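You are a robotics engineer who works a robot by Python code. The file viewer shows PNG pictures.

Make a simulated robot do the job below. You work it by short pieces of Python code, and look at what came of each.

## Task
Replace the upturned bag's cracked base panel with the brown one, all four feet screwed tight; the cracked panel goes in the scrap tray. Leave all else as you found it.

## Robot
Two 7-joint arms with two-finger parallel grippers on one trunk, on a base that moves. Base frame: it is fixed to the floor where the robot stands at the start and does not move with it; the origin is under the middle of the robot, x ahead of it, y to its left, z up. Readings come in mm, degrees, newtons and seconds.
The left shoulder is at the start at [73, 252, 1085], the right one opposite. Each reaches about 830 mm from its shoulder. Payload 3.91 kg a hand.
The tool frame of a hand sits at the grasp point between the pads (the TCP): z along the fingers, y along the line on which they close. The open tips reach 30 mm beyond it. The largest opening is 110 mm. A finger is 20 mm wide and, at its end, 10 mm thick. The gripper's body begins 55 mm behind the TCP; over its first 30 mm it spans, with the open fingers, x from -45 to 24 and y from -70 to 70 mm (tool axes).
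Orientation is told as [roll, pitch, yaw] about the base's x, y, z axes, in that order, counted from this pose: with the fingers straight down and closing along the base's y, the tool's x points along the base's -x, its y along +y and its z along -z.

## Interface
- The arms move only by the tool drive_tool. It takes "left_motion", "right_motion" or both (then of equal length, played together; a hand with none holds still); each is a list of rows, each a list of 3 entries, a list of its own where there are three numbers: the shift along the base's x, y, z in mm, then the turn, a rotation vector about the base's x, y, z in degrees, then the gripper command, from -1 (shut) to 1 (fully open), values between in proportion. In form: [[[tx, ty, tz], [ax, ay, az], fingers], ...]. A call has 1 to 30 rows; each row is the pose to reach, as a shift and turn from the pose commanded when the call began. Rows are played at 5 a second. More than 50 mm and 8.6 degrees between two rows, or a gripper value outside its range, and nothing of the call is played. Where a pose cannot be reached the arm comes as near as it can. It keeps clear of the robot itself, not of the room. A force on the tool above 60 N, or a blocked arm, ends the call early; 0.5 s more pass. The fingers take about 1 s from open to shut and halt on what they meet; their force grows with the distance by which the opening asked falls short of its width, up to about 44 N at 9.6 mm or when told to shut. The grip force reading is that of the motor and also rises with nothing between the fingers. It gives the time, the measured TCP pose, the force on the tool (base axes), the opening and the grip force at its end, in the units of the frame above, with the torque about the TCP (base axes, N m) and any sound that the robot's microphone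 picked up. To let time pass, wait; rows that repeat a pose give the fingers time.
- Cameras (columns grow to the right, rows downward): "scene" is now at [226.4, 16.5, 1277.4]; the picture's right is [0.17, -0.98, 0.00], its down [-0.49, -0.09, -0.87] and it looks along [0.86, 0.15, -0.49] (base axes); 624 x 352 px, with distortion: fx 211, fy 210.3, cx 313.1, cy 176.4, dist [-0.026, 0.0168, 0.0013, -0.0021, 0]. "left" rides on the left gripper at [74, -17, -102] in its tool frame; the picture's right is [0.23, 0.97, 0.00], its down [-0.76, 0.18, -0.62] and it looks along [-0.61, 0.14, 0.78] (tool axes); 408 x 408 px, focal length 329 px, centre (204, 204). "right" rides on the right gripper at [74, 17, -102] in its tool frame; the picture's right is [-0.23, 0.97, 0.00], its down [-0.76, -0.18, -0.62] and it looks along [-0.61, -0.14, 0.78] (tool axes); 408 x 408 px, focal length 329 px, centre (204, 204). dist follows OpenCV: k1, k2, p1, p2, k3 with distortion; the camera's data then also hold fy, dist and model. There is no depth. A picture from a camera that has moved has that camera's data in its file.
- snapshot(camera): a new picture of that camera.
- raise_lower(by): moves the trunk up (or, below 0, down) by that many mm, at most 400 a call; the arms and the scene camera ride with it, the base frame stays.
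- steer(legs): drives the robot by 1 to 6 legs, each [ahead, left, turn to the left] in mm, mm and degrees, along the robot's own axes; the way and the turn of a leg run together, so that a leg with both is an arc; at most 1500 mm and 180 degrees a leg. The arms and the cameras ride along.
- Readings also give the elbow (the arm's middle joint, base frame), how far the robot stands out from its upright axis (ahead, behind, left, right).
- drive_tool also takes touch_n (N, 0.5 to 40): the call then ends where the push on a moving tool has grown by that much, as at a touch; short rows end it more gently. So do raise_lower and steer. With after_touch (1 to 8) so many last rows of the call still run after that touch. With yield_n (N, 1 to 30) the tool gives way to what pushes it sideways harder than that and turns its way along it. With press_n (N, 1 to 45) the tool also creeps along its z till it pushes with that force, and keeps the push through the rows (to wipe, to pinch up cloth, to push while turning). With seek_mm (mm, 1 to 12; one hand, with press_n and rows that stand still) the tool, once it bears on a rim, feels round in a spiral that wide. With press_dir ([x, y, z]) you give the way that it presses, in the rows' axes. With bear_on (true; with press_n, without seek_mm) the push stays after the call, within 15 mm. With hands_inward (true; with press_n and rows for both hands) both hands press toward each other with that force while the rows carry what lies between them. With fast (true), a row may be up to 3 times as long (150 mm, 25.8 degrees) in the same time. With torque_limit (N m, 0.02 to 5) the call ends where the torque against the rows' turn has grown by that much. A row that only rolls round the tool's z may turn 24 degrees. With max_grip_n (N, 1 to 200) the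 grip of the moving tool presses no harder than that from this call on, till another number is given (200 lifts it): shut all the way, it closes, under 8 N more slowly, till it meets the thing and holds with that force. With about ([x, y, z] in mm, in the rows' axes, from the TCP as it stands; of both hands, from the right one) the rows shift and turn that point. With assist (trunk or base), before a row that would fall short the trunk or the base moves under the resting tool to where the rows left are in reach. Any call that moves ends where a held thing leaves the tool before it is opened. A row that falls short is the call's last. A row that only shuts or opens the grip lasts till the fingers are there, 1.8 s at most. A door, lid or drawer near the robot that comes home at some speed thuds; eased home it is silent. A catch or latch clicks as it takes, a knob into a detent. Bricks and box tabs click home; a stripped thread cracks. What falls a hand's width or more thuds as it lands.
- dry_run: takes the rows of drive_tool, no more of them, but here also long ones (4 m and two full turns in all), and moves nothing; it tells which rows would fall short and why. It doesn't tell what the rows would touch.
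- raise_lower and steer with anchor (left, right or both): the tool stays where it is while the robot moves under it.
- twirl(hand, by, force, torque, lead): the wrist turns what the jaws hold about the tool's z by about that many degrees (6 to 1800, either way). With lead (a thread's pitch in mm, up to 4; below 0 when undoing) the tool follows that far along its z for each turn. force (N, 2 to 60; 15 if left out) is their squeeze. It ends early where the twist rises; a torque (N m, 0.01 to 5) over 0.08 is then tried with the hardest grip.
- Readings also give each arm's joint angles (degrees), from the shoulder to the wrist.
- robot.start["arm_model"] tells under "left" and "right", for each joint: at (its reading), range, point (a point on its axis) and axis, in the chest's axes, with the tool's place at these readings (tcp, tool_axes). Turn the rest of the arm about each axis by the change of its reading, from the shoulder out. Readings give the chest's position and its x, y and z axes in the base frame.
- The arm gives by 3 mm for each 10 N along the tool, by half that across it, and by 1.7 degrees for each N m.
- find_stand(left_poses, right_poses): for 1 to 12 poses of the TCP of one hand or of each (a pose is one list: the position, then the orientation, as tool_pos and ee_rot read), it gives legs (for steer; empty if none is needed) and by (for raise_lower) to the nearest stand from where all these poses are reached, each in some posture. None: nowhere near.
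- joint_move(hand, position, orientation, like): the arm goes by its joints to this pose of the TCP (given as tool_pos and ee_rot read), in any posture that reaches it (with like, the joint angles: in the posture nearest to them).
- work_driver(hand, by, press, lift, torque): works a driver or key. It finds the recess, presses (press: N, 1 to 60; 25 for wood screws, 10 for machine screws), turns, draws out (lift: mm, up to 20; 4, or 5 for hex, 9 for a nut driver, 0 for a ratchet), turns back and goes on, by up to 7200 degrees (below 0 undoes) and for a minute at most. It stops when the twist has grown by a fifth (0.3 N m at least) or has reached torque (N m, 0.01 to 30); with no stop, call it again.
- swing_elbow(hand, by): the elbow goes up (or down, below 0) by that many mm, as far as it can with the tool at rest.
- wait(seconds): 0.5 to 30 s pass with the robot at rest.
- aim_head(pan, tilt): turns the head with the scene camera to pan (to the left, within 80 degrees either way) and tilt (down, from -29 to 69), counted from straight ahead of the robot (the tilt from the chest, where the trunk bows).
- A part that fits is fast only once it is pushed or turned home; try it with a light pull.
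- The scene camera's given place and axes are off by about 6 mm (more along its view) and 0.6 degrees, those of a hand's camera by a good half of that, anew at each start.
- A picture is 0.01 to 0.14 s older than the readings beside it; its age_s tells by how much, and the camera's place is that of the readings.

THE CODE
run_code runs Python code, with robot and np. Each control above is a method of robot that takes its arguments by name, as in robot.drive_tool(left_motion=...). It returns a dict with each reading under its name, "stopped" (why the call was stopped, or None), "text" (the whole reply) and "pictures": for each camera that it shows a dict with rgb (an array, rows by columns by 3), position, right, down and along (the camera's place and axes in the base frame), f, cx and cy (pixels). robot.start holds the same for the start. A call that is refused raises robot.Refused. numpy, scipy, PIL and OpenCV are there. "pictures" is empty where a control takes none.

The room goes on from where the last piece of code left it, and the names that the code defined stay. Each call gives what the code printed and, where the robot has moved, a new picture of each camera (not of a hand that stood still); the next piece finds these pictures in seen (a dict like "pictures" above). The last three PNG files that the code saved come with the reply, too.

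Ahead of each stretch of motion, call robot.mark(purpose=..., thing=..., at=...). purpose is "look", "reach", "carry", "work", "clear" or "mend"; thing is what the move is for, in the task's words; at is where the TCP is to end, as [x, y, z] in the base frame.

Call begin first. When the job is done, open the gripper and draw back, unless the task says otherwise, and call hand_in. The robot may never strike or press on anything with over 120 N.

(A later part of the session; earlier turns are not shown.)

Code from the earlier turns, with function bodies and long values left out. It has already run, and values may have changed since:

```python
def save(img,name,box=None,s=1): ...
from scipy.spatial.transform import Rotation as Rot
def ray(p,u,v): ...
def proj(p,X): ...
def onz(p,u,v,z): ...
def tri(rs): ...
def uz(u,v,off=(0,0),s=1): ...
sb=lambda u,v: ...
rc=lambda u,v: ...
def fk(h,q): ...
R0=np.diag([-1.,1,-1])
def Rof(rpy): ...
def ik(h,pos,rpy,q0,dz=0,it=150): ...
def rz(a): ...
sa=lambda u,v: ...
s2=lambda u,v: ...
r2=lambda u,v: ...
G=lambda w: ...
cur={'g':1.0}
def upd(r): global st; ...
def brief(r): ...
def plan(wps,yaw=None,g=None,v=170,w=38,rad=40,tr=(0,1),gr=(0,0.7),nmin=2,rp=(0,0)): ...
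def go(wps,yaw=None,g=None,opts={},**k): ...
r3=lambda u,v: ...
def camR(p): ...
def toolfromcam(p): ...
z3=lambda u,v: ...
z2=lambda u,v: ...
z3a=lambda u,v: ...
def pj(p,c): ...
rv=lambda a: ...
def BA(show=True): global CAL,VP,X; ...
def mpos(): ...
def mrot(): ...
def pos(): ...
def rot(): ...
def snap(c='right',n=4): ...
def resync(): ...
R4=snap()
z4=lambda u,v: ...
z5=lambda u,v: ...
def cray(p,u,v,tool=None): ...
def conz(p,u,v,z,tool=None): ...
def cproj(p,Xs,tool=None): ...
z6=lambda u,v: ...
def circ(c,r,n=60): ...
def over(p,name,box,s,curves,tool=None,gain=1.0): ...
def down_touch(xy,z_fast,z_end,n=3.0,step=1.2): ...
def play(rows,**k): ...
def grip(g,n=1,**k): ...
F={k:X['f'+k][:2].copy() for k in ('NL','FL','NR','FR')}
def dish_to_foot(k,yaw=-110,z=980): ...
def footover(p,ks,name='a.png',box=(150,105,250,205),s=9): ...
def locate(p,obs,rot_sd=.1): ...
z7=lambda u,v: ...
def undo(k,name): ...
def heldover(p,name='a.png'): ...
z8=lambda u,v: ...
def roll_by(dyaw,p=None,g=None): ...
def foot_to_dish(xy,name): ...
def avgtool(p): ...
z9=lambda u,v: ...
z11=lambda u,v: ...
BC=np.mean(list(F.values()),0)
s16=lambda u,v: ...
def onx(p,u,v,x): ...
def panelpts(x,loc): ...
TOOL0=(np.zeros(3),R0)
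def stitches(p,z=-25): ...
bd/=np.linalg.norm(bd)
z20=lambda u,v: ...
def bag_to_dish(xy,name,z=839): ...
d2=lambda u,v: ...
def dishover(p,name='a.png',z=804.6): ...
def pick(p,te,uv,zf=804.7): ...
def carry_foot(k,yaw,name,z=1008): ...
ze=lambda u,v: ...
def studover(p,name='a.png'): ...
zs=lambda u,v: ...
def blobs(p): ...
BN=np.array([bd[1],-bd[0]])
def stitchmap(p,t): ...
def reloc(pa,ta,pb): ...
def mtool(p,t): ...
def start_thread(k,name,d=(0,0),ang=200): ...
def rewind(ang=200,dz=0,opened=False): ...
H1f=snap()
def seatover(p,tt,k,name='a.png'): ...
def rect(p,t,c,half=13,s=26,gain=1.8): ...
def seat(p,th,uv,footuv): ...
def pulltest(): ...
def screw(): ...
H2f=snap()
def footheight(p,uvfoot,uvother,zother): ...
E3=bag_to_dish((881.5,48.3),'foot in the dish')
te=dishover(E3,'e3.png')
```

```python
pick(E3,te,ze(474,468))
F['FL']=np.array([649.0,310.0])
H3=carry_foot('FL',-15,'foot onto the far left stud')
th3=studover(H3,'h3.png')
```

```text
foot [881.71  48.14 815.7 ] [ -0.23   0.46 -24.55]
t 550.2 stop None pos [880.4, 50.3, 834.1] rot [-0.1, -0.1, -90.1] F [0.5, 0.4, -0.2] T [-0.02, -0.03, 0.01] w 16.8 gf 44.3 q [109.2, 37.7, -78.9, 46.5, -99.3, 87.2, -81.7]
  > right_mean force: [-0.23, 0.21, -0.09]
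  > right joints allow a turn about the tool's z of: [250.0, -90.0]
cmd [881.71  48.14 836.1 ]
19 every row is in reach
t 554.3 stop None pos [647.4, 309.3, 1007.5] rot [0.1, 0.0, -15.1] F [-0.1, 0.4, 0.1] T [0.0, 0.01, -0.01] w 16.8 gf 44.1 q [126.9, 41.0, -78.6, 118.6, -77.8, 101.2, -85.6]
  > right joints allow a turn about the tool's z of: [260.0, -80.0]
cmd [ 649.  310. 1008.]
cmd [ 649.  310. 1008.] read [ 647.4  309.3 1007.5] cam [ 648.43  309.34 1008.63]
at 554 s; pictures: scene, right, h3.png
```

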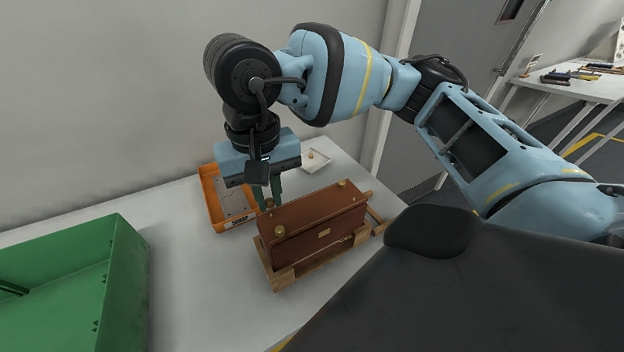

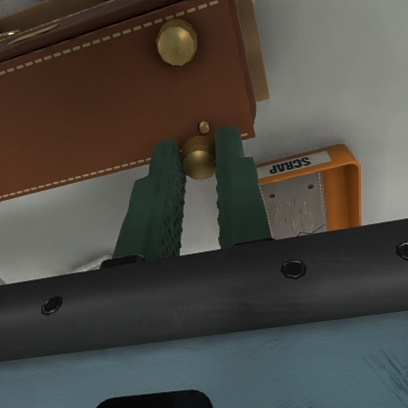

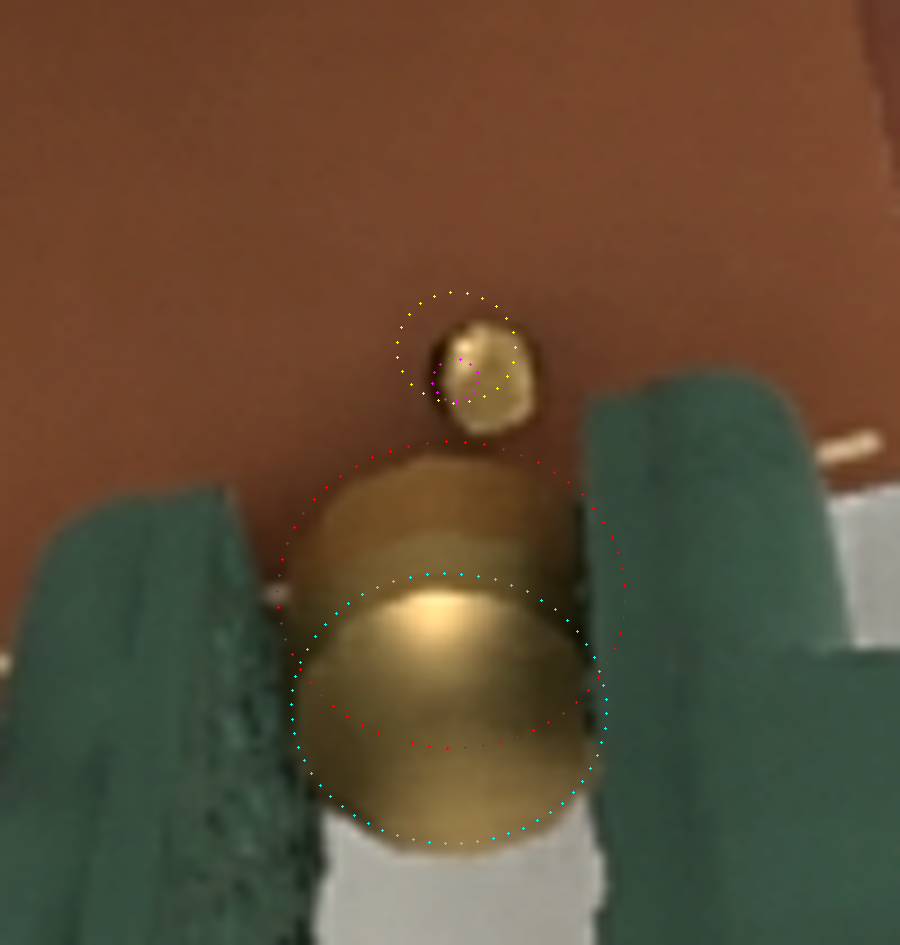

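```python
H3b,err=seat(H3,th3,zs(492,411),zs(449,714))
```

```text
stud [651.05 310.53 950.7 ] foot off [  0.09  -0.   -20.4 ] shift [2.71 1.  ]
t 556.9 stop stopped in row 10 (right hand): the force on the tool changed by as much as was asked; the commanded pose now lies on the row's line, as far along as the tool got pos [651.3, 313.7, 982.1] rot [0.1, 0.0, -15.1] F [0.4, -0.6, -0.8] T [-0.03, 0.02, 0.03] w 16.8 gf 44.0 q [124.7, 41.0, -81.0, 119.2, -81.1, 98.7, -85.8]
  > right joints allow a turn about the tool's z of: [260.0, -80.0]
  > stopped in row 10 (right hand): the force on the tool changed by as much as was asked; the commanded pose now lies on the row's line, as far along as the tool got
resync [652.03 312.31 982.46] [  0.08   0.02 -15.11]
cmd [650.99 310.55 982.46]
cmd [650.99 310.55 982.46] read [651.3 313.7 982.1] cam [652.76 310.92 982.82]
true [651.72 312.25 983.3 ] cmd [650.99 310.55 982.46] read [651.3 313.7 982.1] cam [652.76 310.92 982.82] res [ 0.1 -0.  -0.  -0.1 -0.1  0.1 -0.1 -0.  -0.2  0.1 -0.1  0.  -0.  -0.   0.1  0.  -0.1 -0.   0.1 -0.1  0.   0.   0.   0.   0.  -0.1  0.2  0.   0.5  0.1 -0.2
  0.   0.1 -0.  -0.  -0.  -0.1  0.  -0.1  0.  -0.1  0.  -0.1  0. ]
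foot bottom [651.81 312.26 951.9 ] to stud [-0.76 -1.73 -1.2 ]
at 557 s; pictures: scene, right
```

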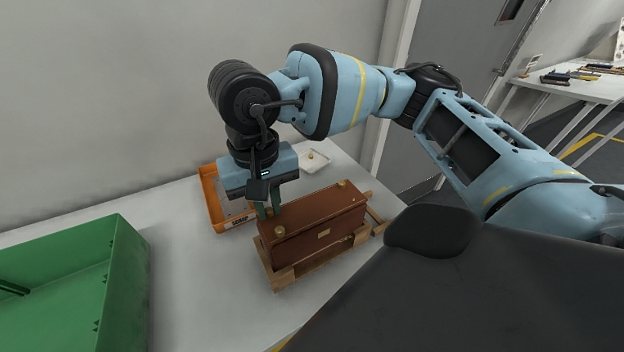

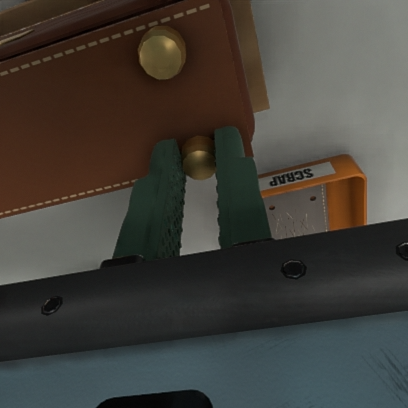

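```python
def pulltest():
    return play([[[0,0,z],[0,0,0],-1.0] for z in (1,1.8,2.5,3.1,3.7,4.3,4.9,5.5)],touch_n=2.5)
r=start_thread('FL','far left foot',(-0.8,-1.6))
H3c=snap();tt=reloc(H3,mtool(H3,th3),H3c);print('foot bottom',tt[0]+tt[1]@[0,0,31.4])
r=pulltest()
H3d=snap();tt=reloc(H3,mtool(H3,th3),H3d);print('foot bottom',tt[0]+tt[1]@[0,0,31.4])
```

```text
t 560.0 stop None pos [651.4, 310.6, 980.9] rot [0.3, -0.1, 144.9] F [0.2, -0.2, 2.8] T [-0.03, 0.0, 0.0] w 16.8 gf 43.4 q [127.7, 41.5, -84.8, 119.3, -79.9, 96.2, 113.8]
  > right joints allow a turn about the tool's z of: [60.0, -280.0]
resync [651.41 309.88 981.  ] [  0.2   -0.02 144.85]
cmd [651.41 309.88 981.  ]
cmd [651.41 309.88 981.  ] read [651.4 310.6 980.9] cam [651.43 309.16 981.1 ]
true [651.72 310.2  981.68] cmd [651.41 309.88 981.  ] read [651.4 310.6 980.9] cam [651.43 309.16 981.1 ] res [ 0.1 -0.1  0.  -0.1 -0.3  0.  -0.1  0.  -0.2  0.  -0.2  0.1 -0.2  0.1 -0.1  0.  -0.2  0.1 -0.2  0.1 -0.2  0.   0.2 -0.1  0.1 -0.1  0.1 -0.   0.1  0.   0.2
 -0.   0.2 -0.   0.2 -0. ]
foot bottom [651.67 310.09 950.28]
t 561.2 stop stopped in row 4 (right hand): the force on the tool changed by as much as was asked; the commanded pose now lies on the row's line, as far along as the tool got pos [650.1, 311.4, 980.5] rot [0.3, -0.1, 145.0] F [0.6, -0.4, -0.3] T [-0.02, -0.01, 0.01] w 16.8 gf 44.4 q [127.7, 41.4, -84.8, 119.5, -79.9, 96.2, 113.9]
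  > right joints allow a turn about the tool's z of: [60.0, -280.0]
  > stopped in row 4 (right hand): the force on the tool changed by as much as was asked; the commanded pose now lies on the row's line, as far along as the tool got
resync [649.57 310.75 980.8 ] [  0.26  -0.08 144.95]
cmd [651.41 309.88 980.8 ]
cmd [651.41 309.88 980.8 ] read [650.1 311.4 980.5] cam [649.03 310.09 981.1 ]
true [651.45 310.54 981.25] cmd [651.41 309.88 980.8 ] read [650.1 311.4 980.5] cam [649.03 310.09 981.1 ] res [-0.2 -0.  -0.2 -0.1 -0.1 -0.1 -0.1  0.  -0.2  0.  -0.1  0.1 -0.   0.  -0.2  0.1  0.1  0.1 -0.2  0.3 -0.2  0.3  0.8 -0.6  0.7 -0.5 -1.3  1.   0.9 -0.5]
foot bottom [651.34 310.44 949.86]
at 561 s; pictures: scene, right
```

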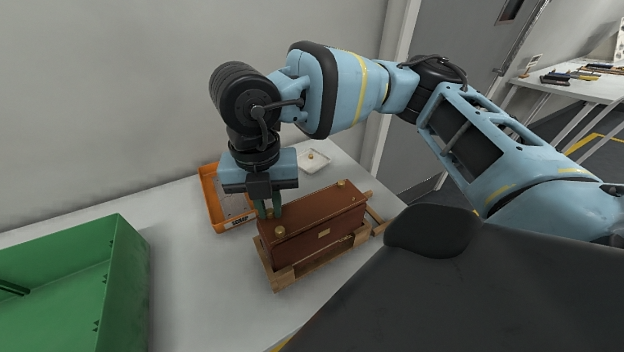

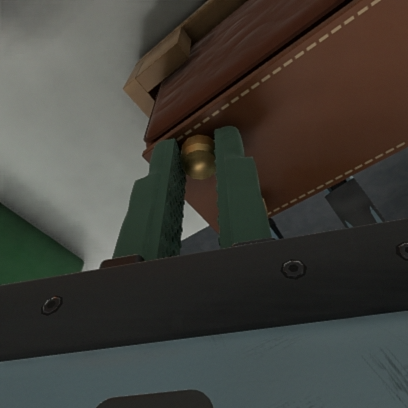

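```python
r=play([[[0,0,z],[0,0,0],-1.0] for z in (.8,1.5,2.1,2.7,3.3,3.9)],touch_n=2.2)
H3e=snap();tt=reloc(H3,mtool(H3,th3),H3e);print('foot bottom',tt[0]+tt[1]@[0,0,31.4])
if r['stopped'] and tt[0][2]<982.6:
    rewind(200,0.3)
    r=screw()
    H3f=snap();save(np.clip(H3f['rgb']*1.7,0,255).astype(np.uint8),'h3f.png',(0,0,408,280),3.5)
```

```text
t 562.4 stop stopped in row 3 (right hand): the force on the tool changed by as much as was asked; the commanded pose now lies on the row's line, as far along as the tool got pos [650.5, 310.0, 979.7] rot [0.2, -0.2, 144.9] F [0.0, 0.4, -0.3] T [0.02, -0.02, -0.02] w 16.8 gf 43.7 q [127.6, 41.5, -84.7, 119.3, -79.9, 96.2, 113.7]
  > right joints allow a turn about the tool's z of: [60.0, -280.0]
  > stopped in row 3 (right hand): the force on the tool changed by as much as was asked; the commanded pose now lies on the row's line, as far along as the tool got
resync [651.31 309.49 980.87] [  0.2  -0.1 144.9]
cmd [651.41 309.88 980.87]
cmd [651.41 309.88 980.87] read [650.5 310.  979.7] cam [652.12 308.98 982.05]
true [651.71 310.2  981.59] cmd [651.41 309.88 980.87] read [650.5 310.  979.7] cam [652.12 308.98 982.05] res [ 0.  -0.   0.1 -0.1 -0.2  0.  -0.2  0.  -0.1  0.  -0.1  0.1 -0.2  0.  -0.2  0.  -0.2  0.2 -0.2  0.1 -0.1  0.   0.2 -0.   0.1 -0.   0.1 -0.   0.1  0.   0.2
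 -0.   0.3 -0.1]
foot bottom [651.63 310.12 950.19]
t 563.0 stop None pos [650.4, 310.0, 979.7] rot [0.2, -0.2, 144.8] F [-0.3, 0.0, -0.3] T [0.01, 0.01, 0.01] w 25.9 gf 0.0 q [127.6, 41.5, -84.7, 119.3, -79.9, 96.2, 113.7]
  > right_mean force: [-0.08, -0.23, -0.3]
  > right joints allow a turn about the tool's z of: [60.0, -280.0]
cmd [651.41 309.88 980.87]
t 565.4 stop None pos [650.0, 310.0, 979.3] rot [0.1, -0.2, -14.8] F [-0.1, -0.9, 0.1] T [-0.01, -0.01, 0.01] w 25.9 gf 0.0 q [119.7, 40.6, -75.4, 119.7, -83.3, 102.5, -85.3]
  > right joints allow a turn about the tool's z of: [260.0, -80.0]
cmd [651.41 309.88 981.17]
t 623.6 stop it turns too hard, or the strokes slip, at about 0.27 N m pos [650.9, 311.3, 976.5] rot [0.0, -0.4, -142.0] F [0.1, 0.2, 0.4] T [0.01, -0.03, 0.02] w 26.7 gf 0.1 q [104.7, 35.2, -57.9, 119.4, -90.0, 116.3, 42.5]
  > right_mean force: [-0.24, 0.01, -0.07]
  > fingers rolled: 1372.0
  > strokes: 10
  > stopped: it turns too hard, or the strokes slip, at about 0.27 N m
resync [650.66 310.91 978.27] [   0.06   -0.3  -141.96]
at 624 s; pictures: scene, right, h3f.png
```

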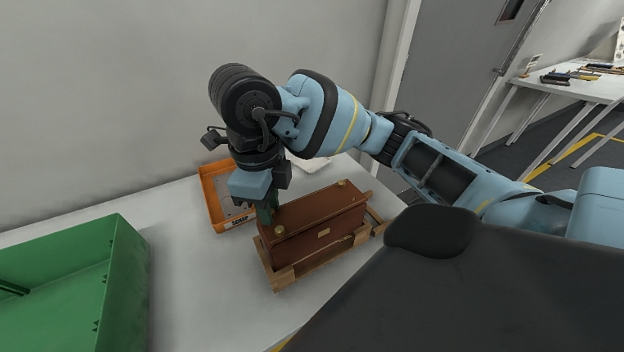

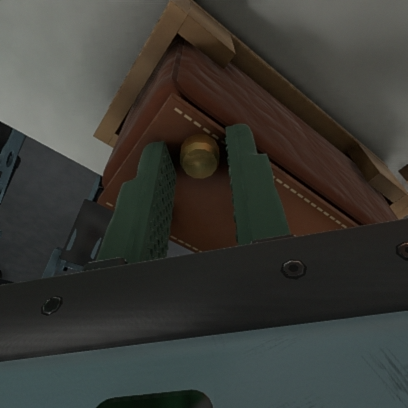

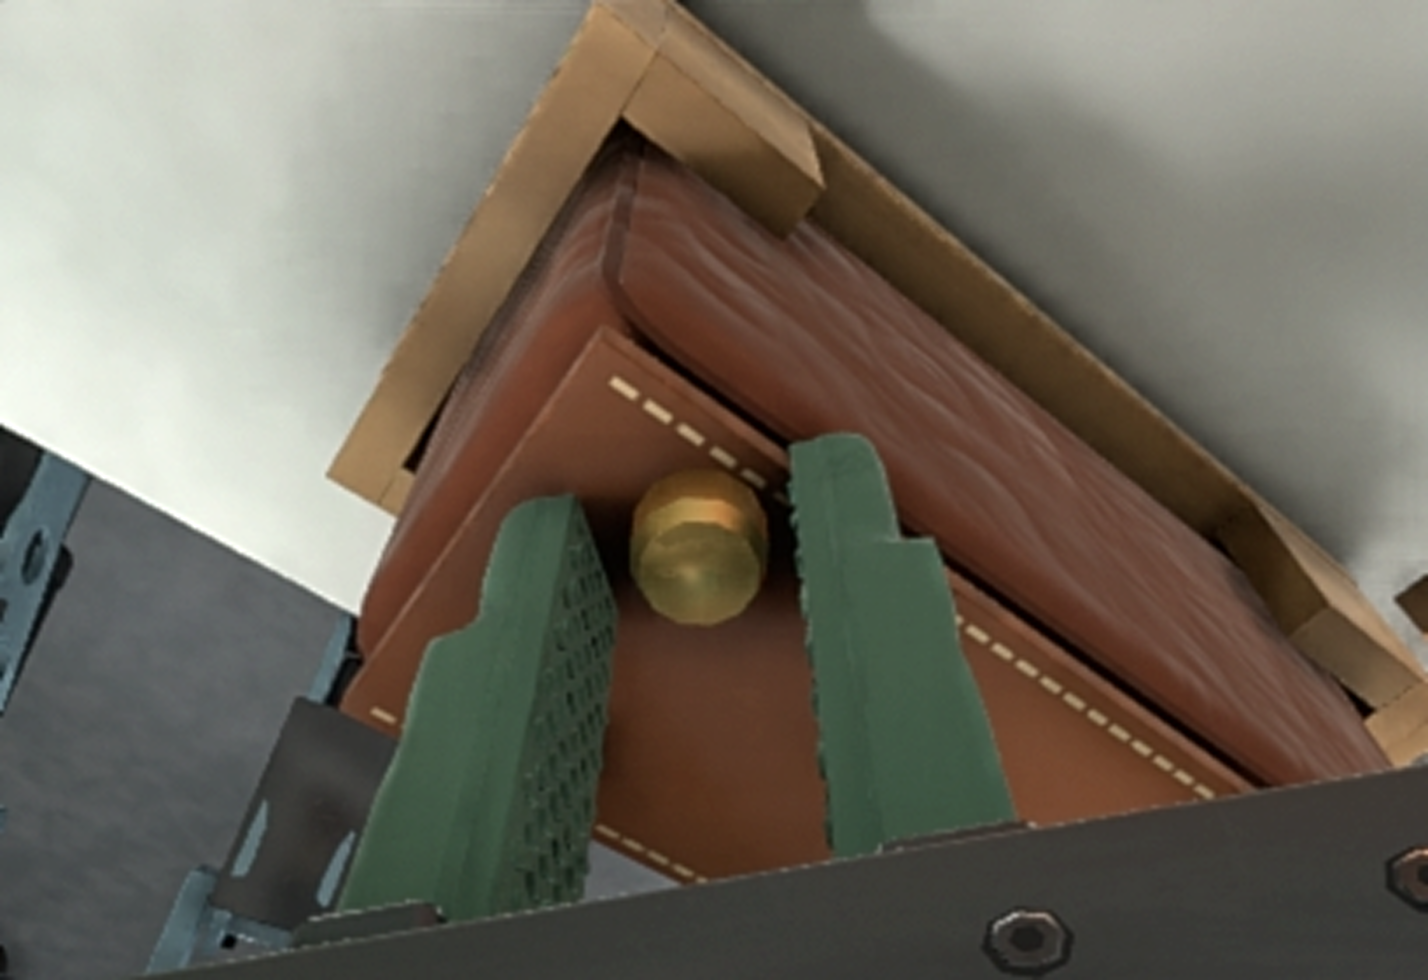

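```python
footheight(H3f,r3(698,573),r3(624,387),946.4)
footheight(H3,(175,49),zs(492,411),950.7)
```

```text
cmd [650.66 310.91 978.27] read [650.9 311.3 976.5] cam [650.42 310.52 980.03]
dz -0.16004252174655692 foot [650.53 310.95 957.4 ] other [664.8  327.42 946.4 ] dist 21.78632628737987 from mid [np.float64(22.042772567993964), np.float64(32.43913216432357)]
cmd [ 649.  310. 1008.] read [ 647.4  309.3 1007.5] cam [ 648.43  309.34 1008.63]
dz -0.9440103315225368 foot [608.03 319.38 957.4 ] other [650.65 310.75 950.7 ] dist 43.47689188384887 from mid [np.float64(-21.439021221535754), np.float64(22.038148392696254)]
at 624 s; pictures: none, as the robot has not moved
```

```python
robot.mark(purpose="clear",thing="far left foot",at=[*F['FL'],1020])
E4=bag_to_dish((881.4,12.7),'foot in the dish')
te=dishover(E4,'e4.png')
```

```text
18 every row is in reach
t 627.6 stop None pos [882.6, 14.4, 840.6] rot [-0.2, 0.1, -90.2] F [-0.8, 1.0, 0.3] T [0.03, 0.02, -0.02] w 26.7 gf 0.0 q [110.7, 37.0, -81.8, 38.1, -96.5, 86.0, -89.0]
  > right joints allow a turn about the tool's z of: [260.0, -80.0]
cmd [881.4  12.7 839. ]
cmd [881.4  12.7 839. ] read [882.6  14.4 840.6] cam [882.99  12.93 841.52]
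at 628 s; pictures: scene, right, e4.png
```

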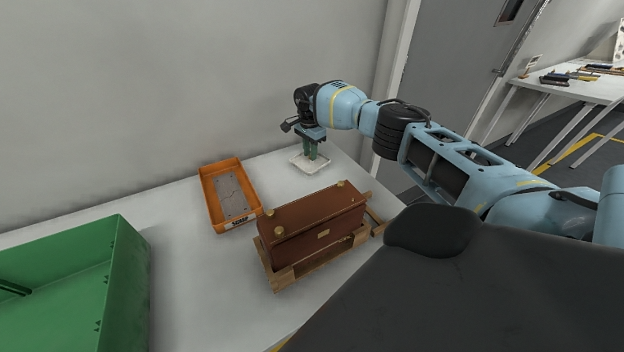

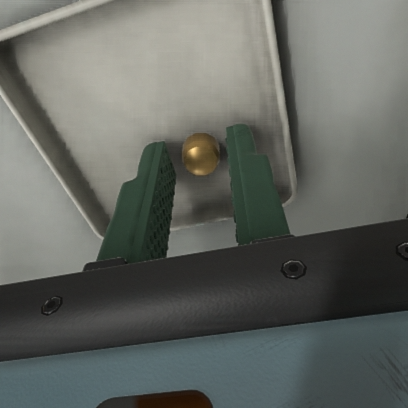

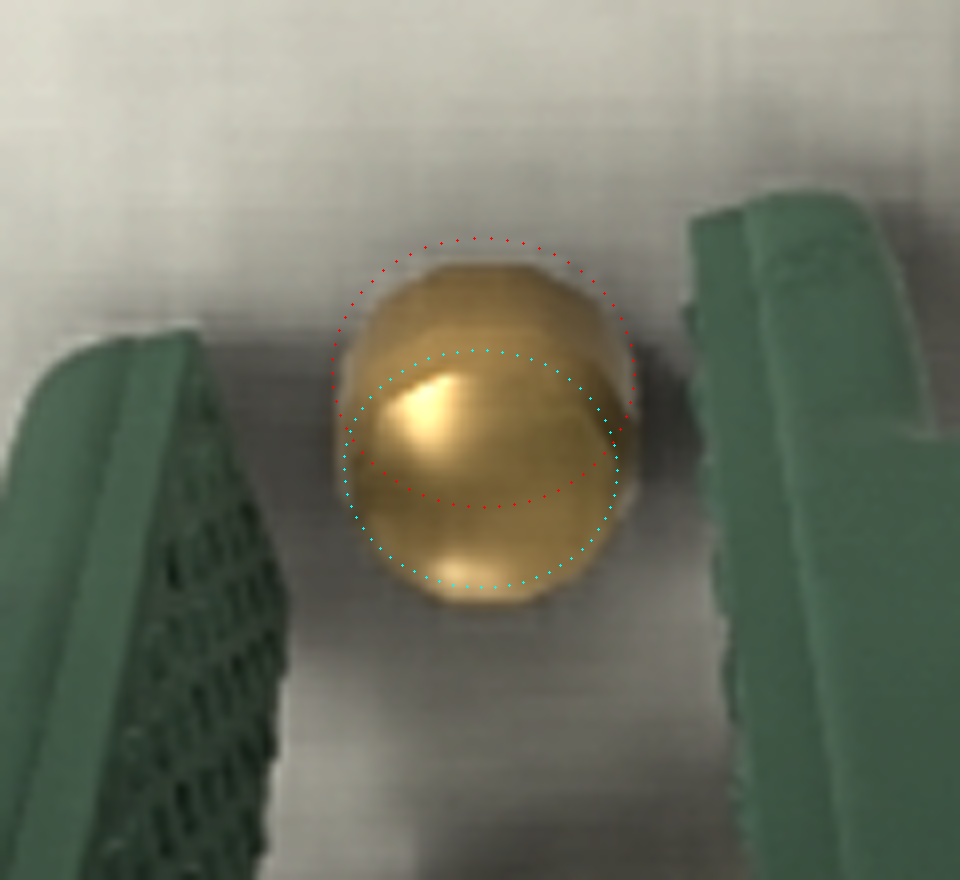

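```python
pick(E4,te,ze(486,488))
F['NR']=np.array([573.3,163.8])
H4=carry_foot('NR',-30,'foot onto the near right stud')
th4=studover(H4,'h4.png')
```

```text
foot [882.4   12.34 815.7 ] [  0.07  -1.   -24.67]
t 628.8 stop None pos [881.1, 12.1, 834.3] rot [-0.2, 0.1, -90.2] F [1.0, 1.0, 0.4] T [0.01, 0.02, -0.04] w 16.9 gf 44.2 q [110.2, 36.8, -81.8, 37.4, -96.5, 85.4, -89.5]
  > right_mean force: [0.23, 0.05, -0.38]
  > right joints allow a turn about the tool's z of: [260.0, -80.0]
cmd [882.4   12.34 836.1 ]
16 every row is in reach
t 632.3 stop None pos [569.1, 162.8, 1004.9] rot [0.1, 0.3, -30.0] F [0.0, -0.3, 0.5] T [0.03, -0.02, 0.01] w 16.9 gf 43.7 q [125.7, 73.0, -73.7, 135.8, -72.8, 103.6, -84.7]
  > right joints allow a turn about the tool's z of: [260.0, -90.0]
cmd [ 573.3  163.8 1008. ]
cmd [ 573.3  163.8 1008. ] read [ 569.1  162.8 1004.9] cam [ 569.87  162.32 1005.76]
at 632 s; pictures: scene, right, h4.png
```

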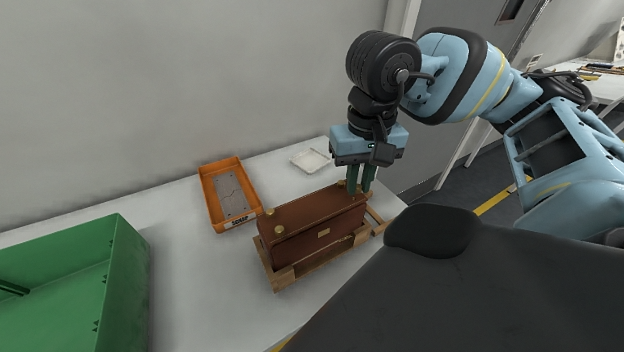

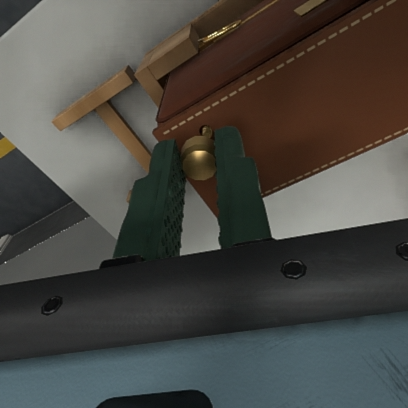

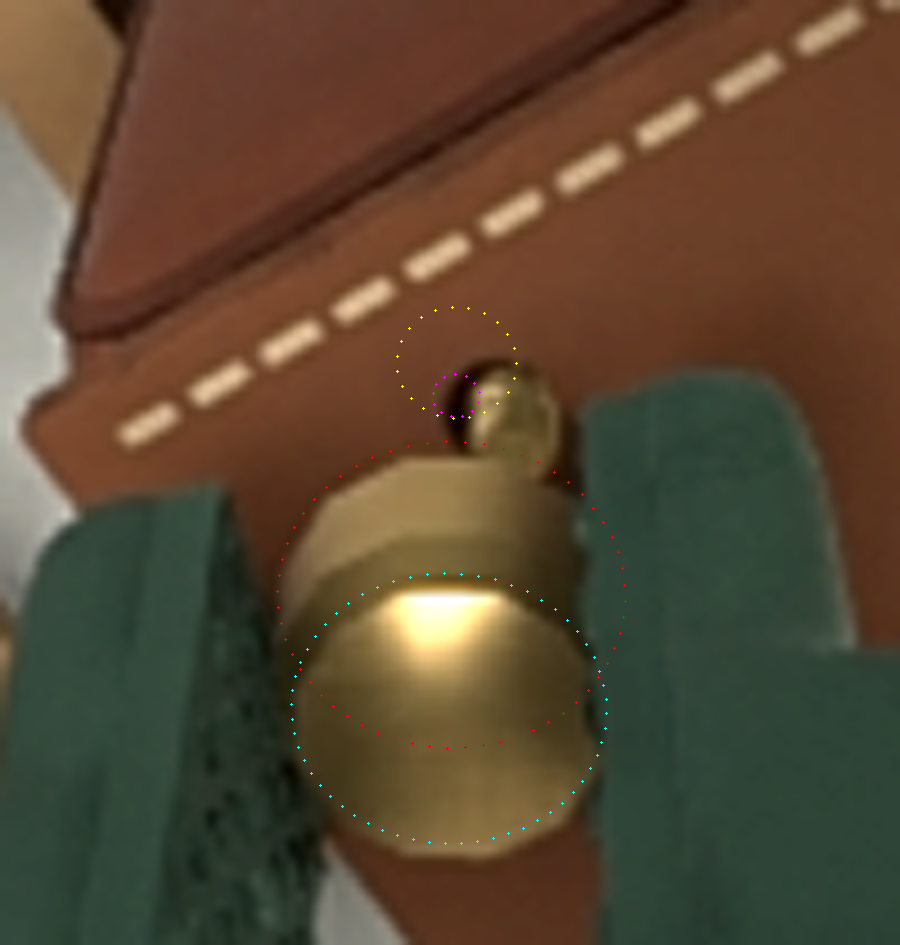

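```python
H4['cmd']=(H4['tp']+toolfromcam(H4)[0])/2;th4=avgtool(H4)
footheight(H4,zs(449,716),zs(517,455),950.7)
import inspect
def seat(p,th,uv,footuv):
    th=mtool(p,th);Rm=th[1]
    s_=conz(p,*uv,950.7,th);fo=conz(p,*footuv,-20.4,TOOL0)
    yaw=Rot.from_matrix(Rm@R0).as_euler('xyz',degrees=True)[2]
    tg=s_[:2]-(rz(yaw)@fo)[:2]*.7;print('stud',s_,'foot off',fo,'shift',tg-th[0][:2]);assert np.linalg.norm(tg-th[0][:2])<6.5
    cur['p']=th[0].copy();cur['R']=Rot.from_matrix(Rm@R0)
    d=(tg-pos()[:2])*.85;z0=pos()[2]
    zz=list(np.linspace(z0,986,6)[1:])+list(np.arange(985,975.9,-.9))
    rows=[[[*(d*min(1,(i+1)/3)),z-z0],[0,0,0],-1.0] for i,z in enumerate(zz)]
    r=play(rows,touch_n=4);q=snap()
    tt=reloc(p,th,q);fb=tt[0]+tt[1]@[-fo[0],fo[1],31.4];print('foot bottom',fb,'to stud',s_-fb)
    return q,(s_-fb)
H4b,err=seat(H4,th4,zs(517,455),zs(449,716))
```

```text
cmd [ 569.49  162.56 1005.33] read [ 569.1  162.8 1004.9] cam [ 569.87  162.32 1005.76]
cmd [ 569.49  162.56 1005.33] read [ 569.1  162.8 1004.9] cam [ 569.87  162.32 1005.76]
dz 0.2029879606195099 foot [581.63 150.47 957.4 ] other [574.41 162.85 950.7 ] dist 14.335659406007029 from mid [np.float64(-11.358883856591593), np.float64(-21.0587621973807)]
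stud [574.33 162.92 950.7 ] foot off [  0.2   -0.03 -20.4 ] shift [4.73 0.44]
t 635.5 stop stopped in row 13 (right hand): the force on the tool changed by as much as was asked; the commanded pose now lies on the row's line, as far along as the tool got pos [576.4, 164.4, 982.4] rot [0.0, 0.2, -30.1] F [0.8, 0.3, 1.5] T [0.0, 0.03, 0.0] w 16.9 gf 44.5 q [122.3, 73.1, -75.2, 135.9, -77.0, 101.1, -85.7]
  > right joints allow a turn about the tool's z of: [260.0, -80.0]
  > stopped in row 13 (right hand): the force on the tool changed by as much as was asked; the commanded pose now lies on the row's line, as far along as the tool got
resync [576.78 164.06 982.44] [ -0.01   0.27 -30.11]
cmd [573.51 162.94 982.44]
cmd [573.51 162.94 982.44] read [576.4 164.4 982.4] cam [577.15 163.73 982.48]
true [576.74 163.09 982.36] cmd [573.51 162.94 982.44] read [576.4 164.4 982.4] cam [577.15 163.73 982.48] res [ 0.1 -0.  -0.1  0.2 -0.   0.   0.   0.  -0.  -0.  -0.1  0.1 -0.2  0.1  0.1 -0.1 -0.1  0.1  0.1 -0.  -0.   0.  -0.1 -0.  -0.  -0.1 -0.  -0.  -0.  -0.  -0.1
 -0.   0.  -0.  -0.1  0.   0.1 -0.  -0.1  0.1  0.1  0.   0.2 -0.1  0.1 -0.   0.2 -0.  -0.  -0.1  0.2 -0.1 -0.1  0. ]
foot bottom [576.79 163.04 950.96] to stud [-2.46 -0.12 -0.26]
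at 635 s; pictures: scene, right
```

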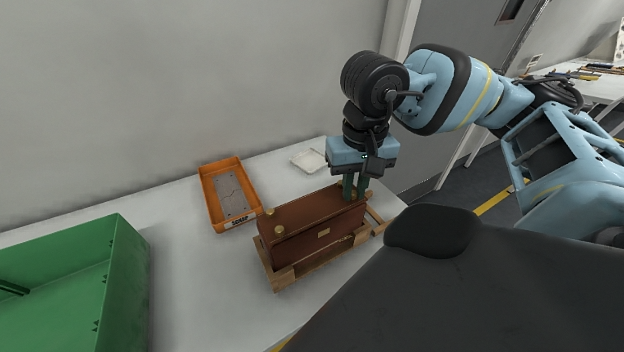

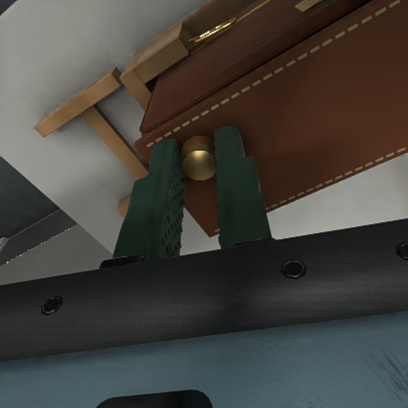

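```python
F['NR']=np.array([574.2,163.0])
r=start_thread('NR','near right foot',(-2.6,-0.1))
H4c=snap();tt=reloc(H4,mtool(H4,th4),H4c);print('foot bottom',tt[0]+tt[1]@[0,0,31.4]);z1=tt[0][2]
fz=max(0,r['right_wrist_force'][2])
r=play([[[0,0,z],[0,0,0],-1.0] for z in (1,1.8,2.5,3.1,3.7,4.3,4.9,5.5)],touch_n=min(fz+1.5,4.5))
H4d=snap();tt=reloc(H4,mtool(H4,th4),H4d);print('foot bottom',tt[0]+tt[1]@[0,0,31.4])
```

```text
t 638.5 stop None pos [573.6, 163.9, 979.4] rot [-0.1, 0.2, 129.8] F [-0.3, -1.1, 5.3] T [0.0, 0.06, -0.01] w 16.9 gf 44.3 q [118.9, 73.2, -71.6, 136.8, -77.8, 101.9, 115.2]
  > right joints allow a turn about the tool's z of: [50.0, -280.0]
resync [573.45 163.21 980.86] [ -0.09   0.26 129.7 ]
cmd [573.45 163.21 980.86]
cmd [573.45 163.21 980.86] read [573.6 163.9 979.4] cam [573.31 162.52 982.32]
true [574.85 162.45 980.44] cmd [573.45 163.21 980.86] read [573.6 163.9 979.4] cam [573.31 162.52 982.32] res [-0.   0.  -0.  -0.1 -0.  -0.1 -0.  -0.  -0.1  0.1 -0.1  0.   0.1 -0.   0.1  0.1]
foot bottom [574.98 162.37 949.05]
t 640.3 stop None pos [572.7, 164.2, 983.0] rot [0.2, 0.4, 129.9] F [0.6, 0.6, -3.9] T [-0.12, 0.05, 0.0] w 16.9 gf 44.0 q [119.2, 72.8, -71.3, 136.8, -77.4, 102.6, 115.2]
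  > right joints allow a turn about the tool's z of: [50.0, -290.0]
cmd [573.45 163.21 986.36]
cmd [573.45 163.21 986.36] read [572.7 164.2 983. ] cam [572.68 162.86 983.53]
numpy/_core/fromnumeric.py:3860: RuntimeWarning: Mean of empty slice.
  return _methods._mean(a, axis=axis, dtype=dtype,
numpy/_core/_methods.py:136: RuntimeWarning: invalid value encountered in divide
  ret = um.true_divide(
Traceback (most recent call last):
  File "code49", line 15, in reloc
    return locate(pb,list(zip(Pa[k][kk],Ub[j[k]][kk])))
  File "code22", line 6, in locate
    so=least_squares(f,np.r_[t0,0,0,0]);print('true',so.x[:3],'cmd',p['cmd'],'read',p['tp'],'cam',t0,'res',(so.fun[:-6]*.4).round(1))
  File "code22", line 5, in <lambda>
    f=lambda x:np.r_[((cproj(p,P,(x[:3],rv(x[3:])@Rt))-U)/.4).ravel(),x[3:]/rot_sd,(x[:3]-(t0+p['tp'])/2)/1.5]
                       ~~~~~^^^^^^^^^^^^^^^^^^^^^^^^^^
  File "code17", line 23, in cproj
    return pj(p,(Xs-t-Rt@CAL['T'])@(Rt@CAL['C']))
                 ~~^~
ValueError: operands could not be broadcast together with shapes (1,0) (3,)
at 640 s; pictures: scene, right
```

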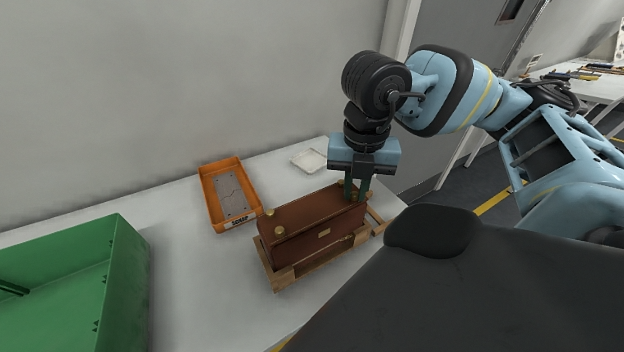

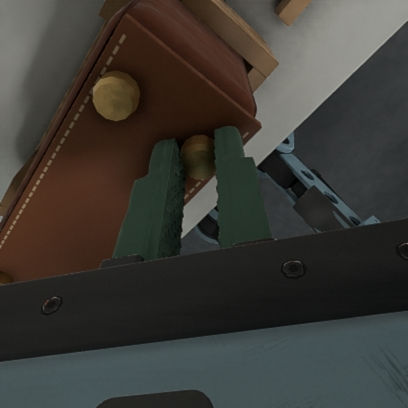

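```python
r=play([[[0,0,-z],[0,0,0],-1.0] for z in (1.5,3,4.2,4.8)])
assert r['right_wrist_force'][2]>-2.5
resync()
rewind(200,0.8)
r=screw()
H4f=snap();save(np.clip(H4f['rgb']*1.7,0,255).astype(np.uint8),'h4f.png',(0,0,408,280),3.5)
```

```text
t 641.3 stop None pos [574.4, 163.7, 980.9] rot [-0.3, 0.2, 130.0] F [-0.1, -0.9, 2.1] T [0.12, -0.02, -0.03] w 16.9 gf 44.0 q [118.7, 73.1, -71.4, 136.8, -77.9, 101.8, 114.8]
  > right joints allow a turn about the tool's z of: [50.0, -280.0]
cmd [573.45 163.21 981.56]
resync [574.33 163.69 981.17] [ -0.29   0.23 129.99]
t 641.9 stop None pos [574.4, 163.8, 980.9] rot [-0.3, 0.2, 130.0] F [0.6, -0.2, -0.1] T [-0.03, -0.01, 0.0] w 26.0 gf 0.1 q [118.6, 73.2, -71.3, 136.8, -77.9, 101.8, 114.8]
  > right_mean force: [0.07, -0.19, 0.36]
  > right joints allow a turn about the tool's z of: [50.0, -280.0]
cmd [574.33 163.69 981.17]
t 644.3 stop None pos [573.7, 164.3, 980.3] rot [0.2, -0.1, -30.0] F [-0.2, 0.6, 0.6] T [-0.02, -0.01, 0.01] w 26.0 gf 0.1 q [114.0, 72.6, -65.5, 136.9, -77.8, 103.7, -84.6]
  > right joints allow a turn about the tool's z of: [250.0, -80.0]
cmd [574.33 163.69 981.97]
t 702.2 stop it turns too hard, or the strokes slip, at about 0.28 N m pos [573.6, 164.3, 978.1] rot [-0.3, -0.2, -108.7] F [-0.1, 0.1, -0.4] T [0.02, 0.01, 0.01] w 26.7 gf 0.1 q [89.3, 65.1, -37.2, 136.6, -80.6, 115.9, -3.5]
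  > right_mean force: [0.04, -0.12, -0.28]
  > fingers rolled: 1323.0
  > strokes: 10
  > stopped: it turns too hard, or the strokes slip, at about 0.28 N m
resync [573.98 163.49 979.68] [  -0.31   -0.2  -108.67]
at 702 s; pictures: scene, right, h4f.png
```

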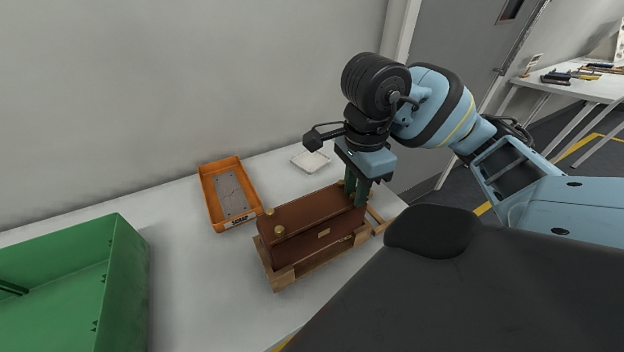

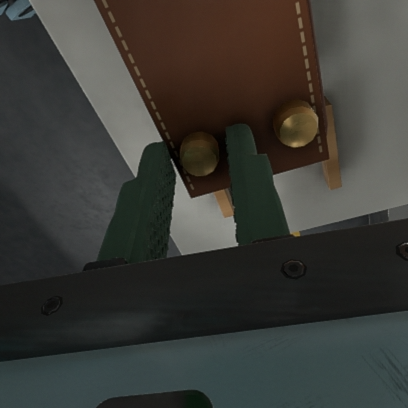

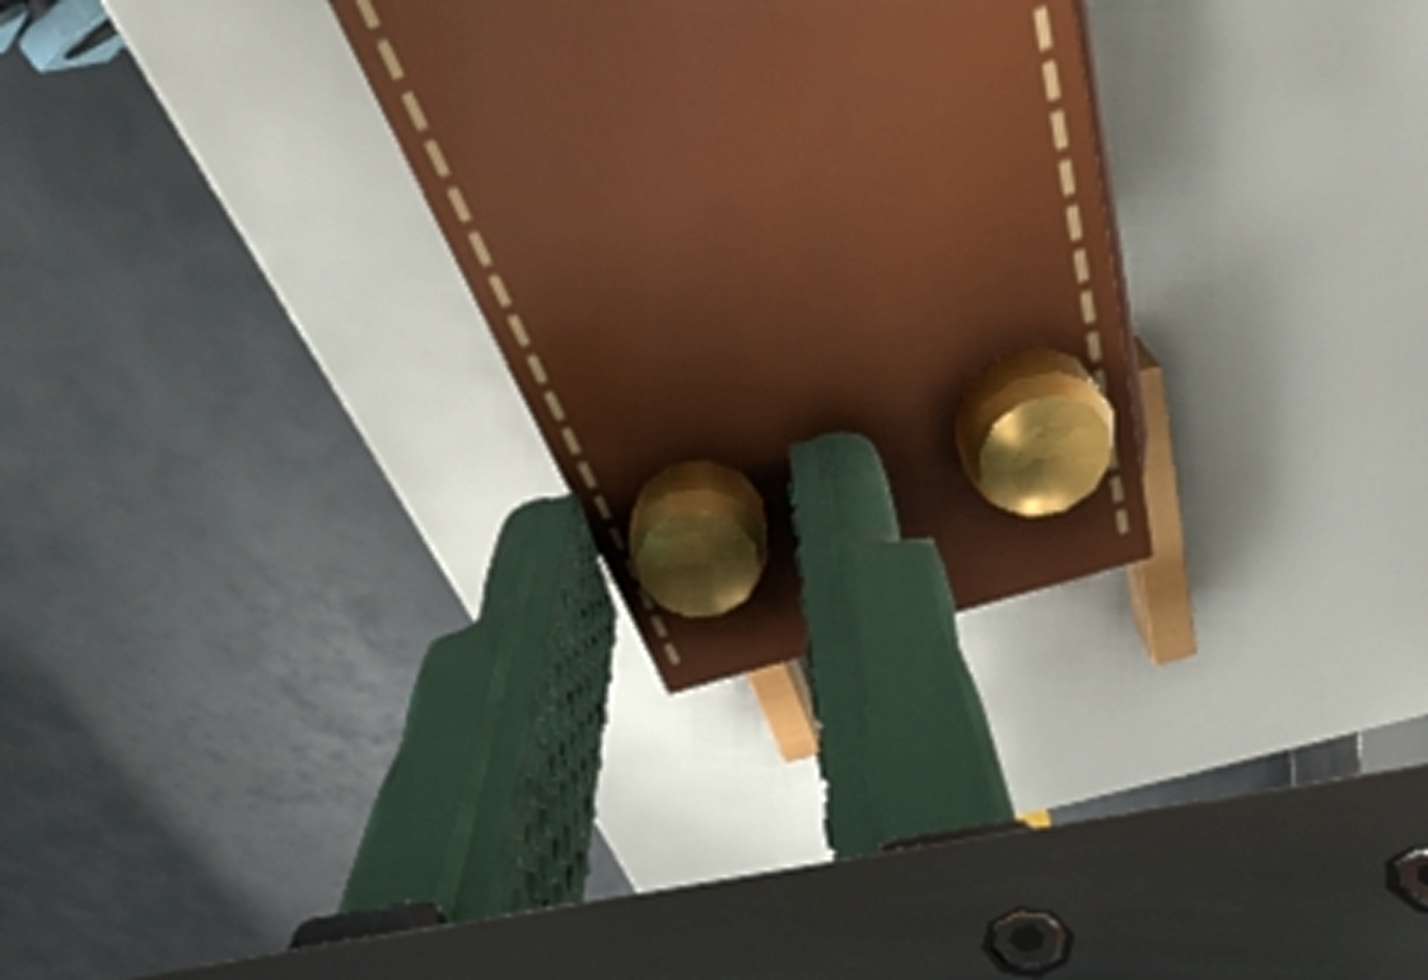

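```python
footheight(H4f,r3(698,564),r3(1046,457),957.4)
t=mtool(H4f,avgtool(H4f))
a=conz(H4f,*r3(670,694),946.4,t);b=conz(H4f,*r3(1151,556),946.4,t);e=(b-a)/np.linalg.norm(b-a);n=np.array([-e[1],e[0],0]);print(np.linalg.norm(b-a))
for uv in ((698,564),(1046,457)):
    f=conz(H4f,*r3(*uv),957.4,t);print((f-a)@e,(f-a)@n)
a=X['cNL'];b=X['cFL'];e=(b-a)/np.linalg.norm(b-a);n=np.array([e[1],-e[0],0])
print('original',[((X[k]-a)@e,(X[k]-a)@n) for k in ('fNL','fFL')])
```

```text
cmd [573.98 163.49 979.68] read [573.6 164.3 978.1] cam [574.37 162.67 981.26]
dz -0.033779292860891534 foot [573.91 163.85 957.4 ] other [616.89 154.5  957.4 ] dist 43.988496498532754 from mid [np.float64(-20.87172166235782), np.float64(23.120319379302828)]
cmd [573.98 163.49 979.68] read [573.6 164.3 978.1] cam [574.37 162.67 981.26]
70.72030717728151
14.501255328398043 26.10279776336968
58.501129210801665 25.9060448378073
original [(np.float64(13.572093505591956), np.float64(25.61697265412868)), (np.float64(57.812591190576605), np.float64(25.656781209997693))]
at 702 s; pictures: none, as the robot has not moved
```

```python
p=pos()
rows=plan([[p[0],p[1],1060],[585,320,1130]],yaw=-101,g=1.0,gr=(0.2,0.9),tr=(0.2,1),rad=40,v=170)
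d=robot.dry_run(right_motion=rows)['text'];print(len(rows),d);assert 'every row' in d
robot.mark(purpose="clear",thing="bag",at=[585,320,1130])
play(rows)
RF=snap();SF=snap('scene')
save(np.clip(RF['rgb']*1.4,0,255).astype(np.uint8),'rf.png',(0,0,408,280),3.5);save(SF['rgb'],'sf.png',(190,130,410,300),6)
```

```text
9 every row is in reach
t 704.5 stop None pos [586.0, 323.0, 1129.3] rot [0.0, 0.0, -101.2] F [0.2, 0.5, 0.1] T [0.02, 0.01, 0.01] w 110.3 gf 0.1 q [145.5, 38.1, -74.8, 117.8, -56.9, 106.0, 8.4]
  > right joints allow a turn about the tool's z of: [170.0, -180.0]
cmd [ 585.  320. 1130.]
at 704 s; pictures: scene, right, rf.png, sf.png
```

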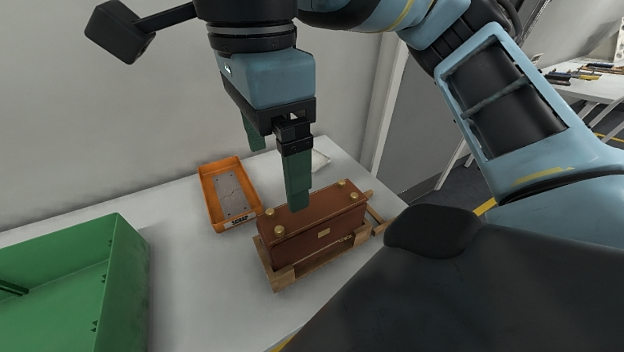

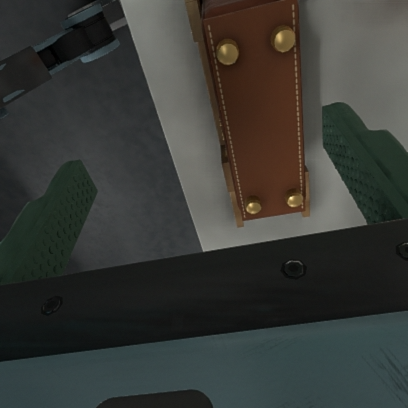

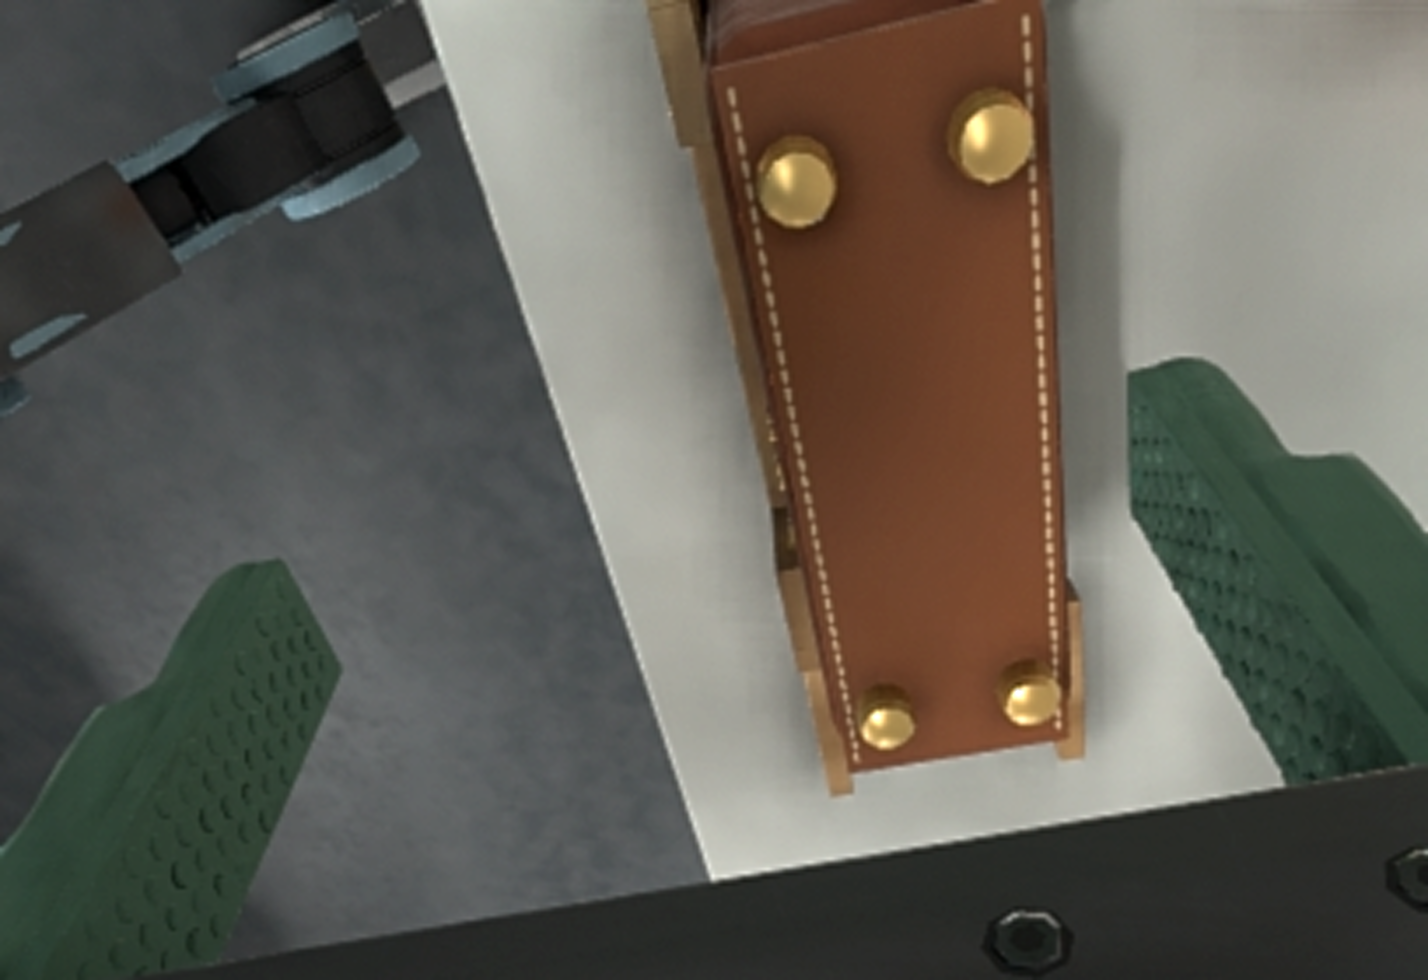

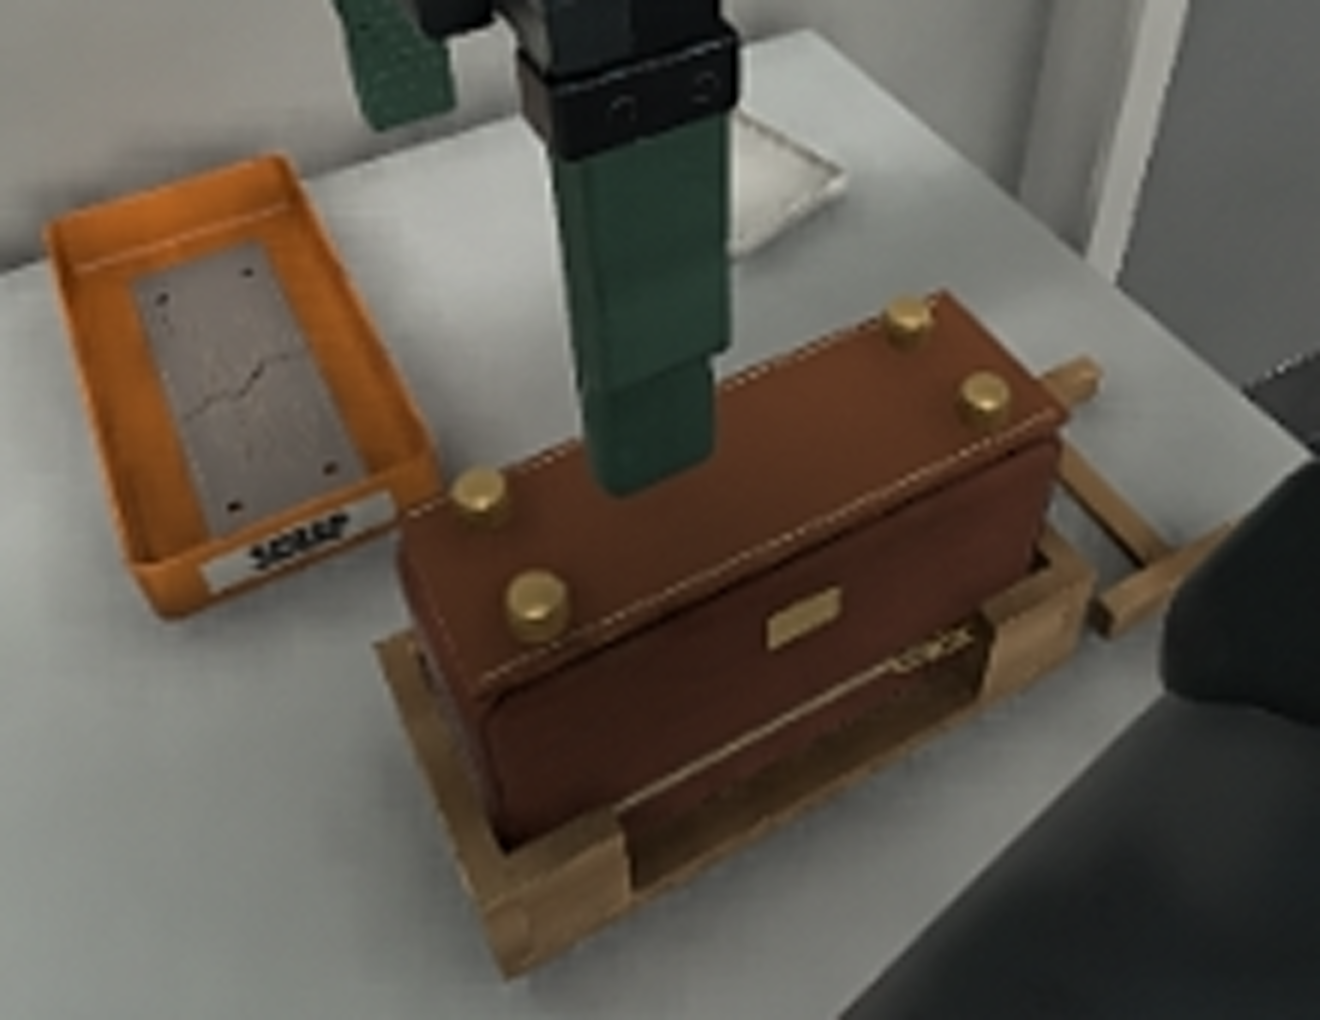

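Request:
hand_in()

```text
Handed in.
```

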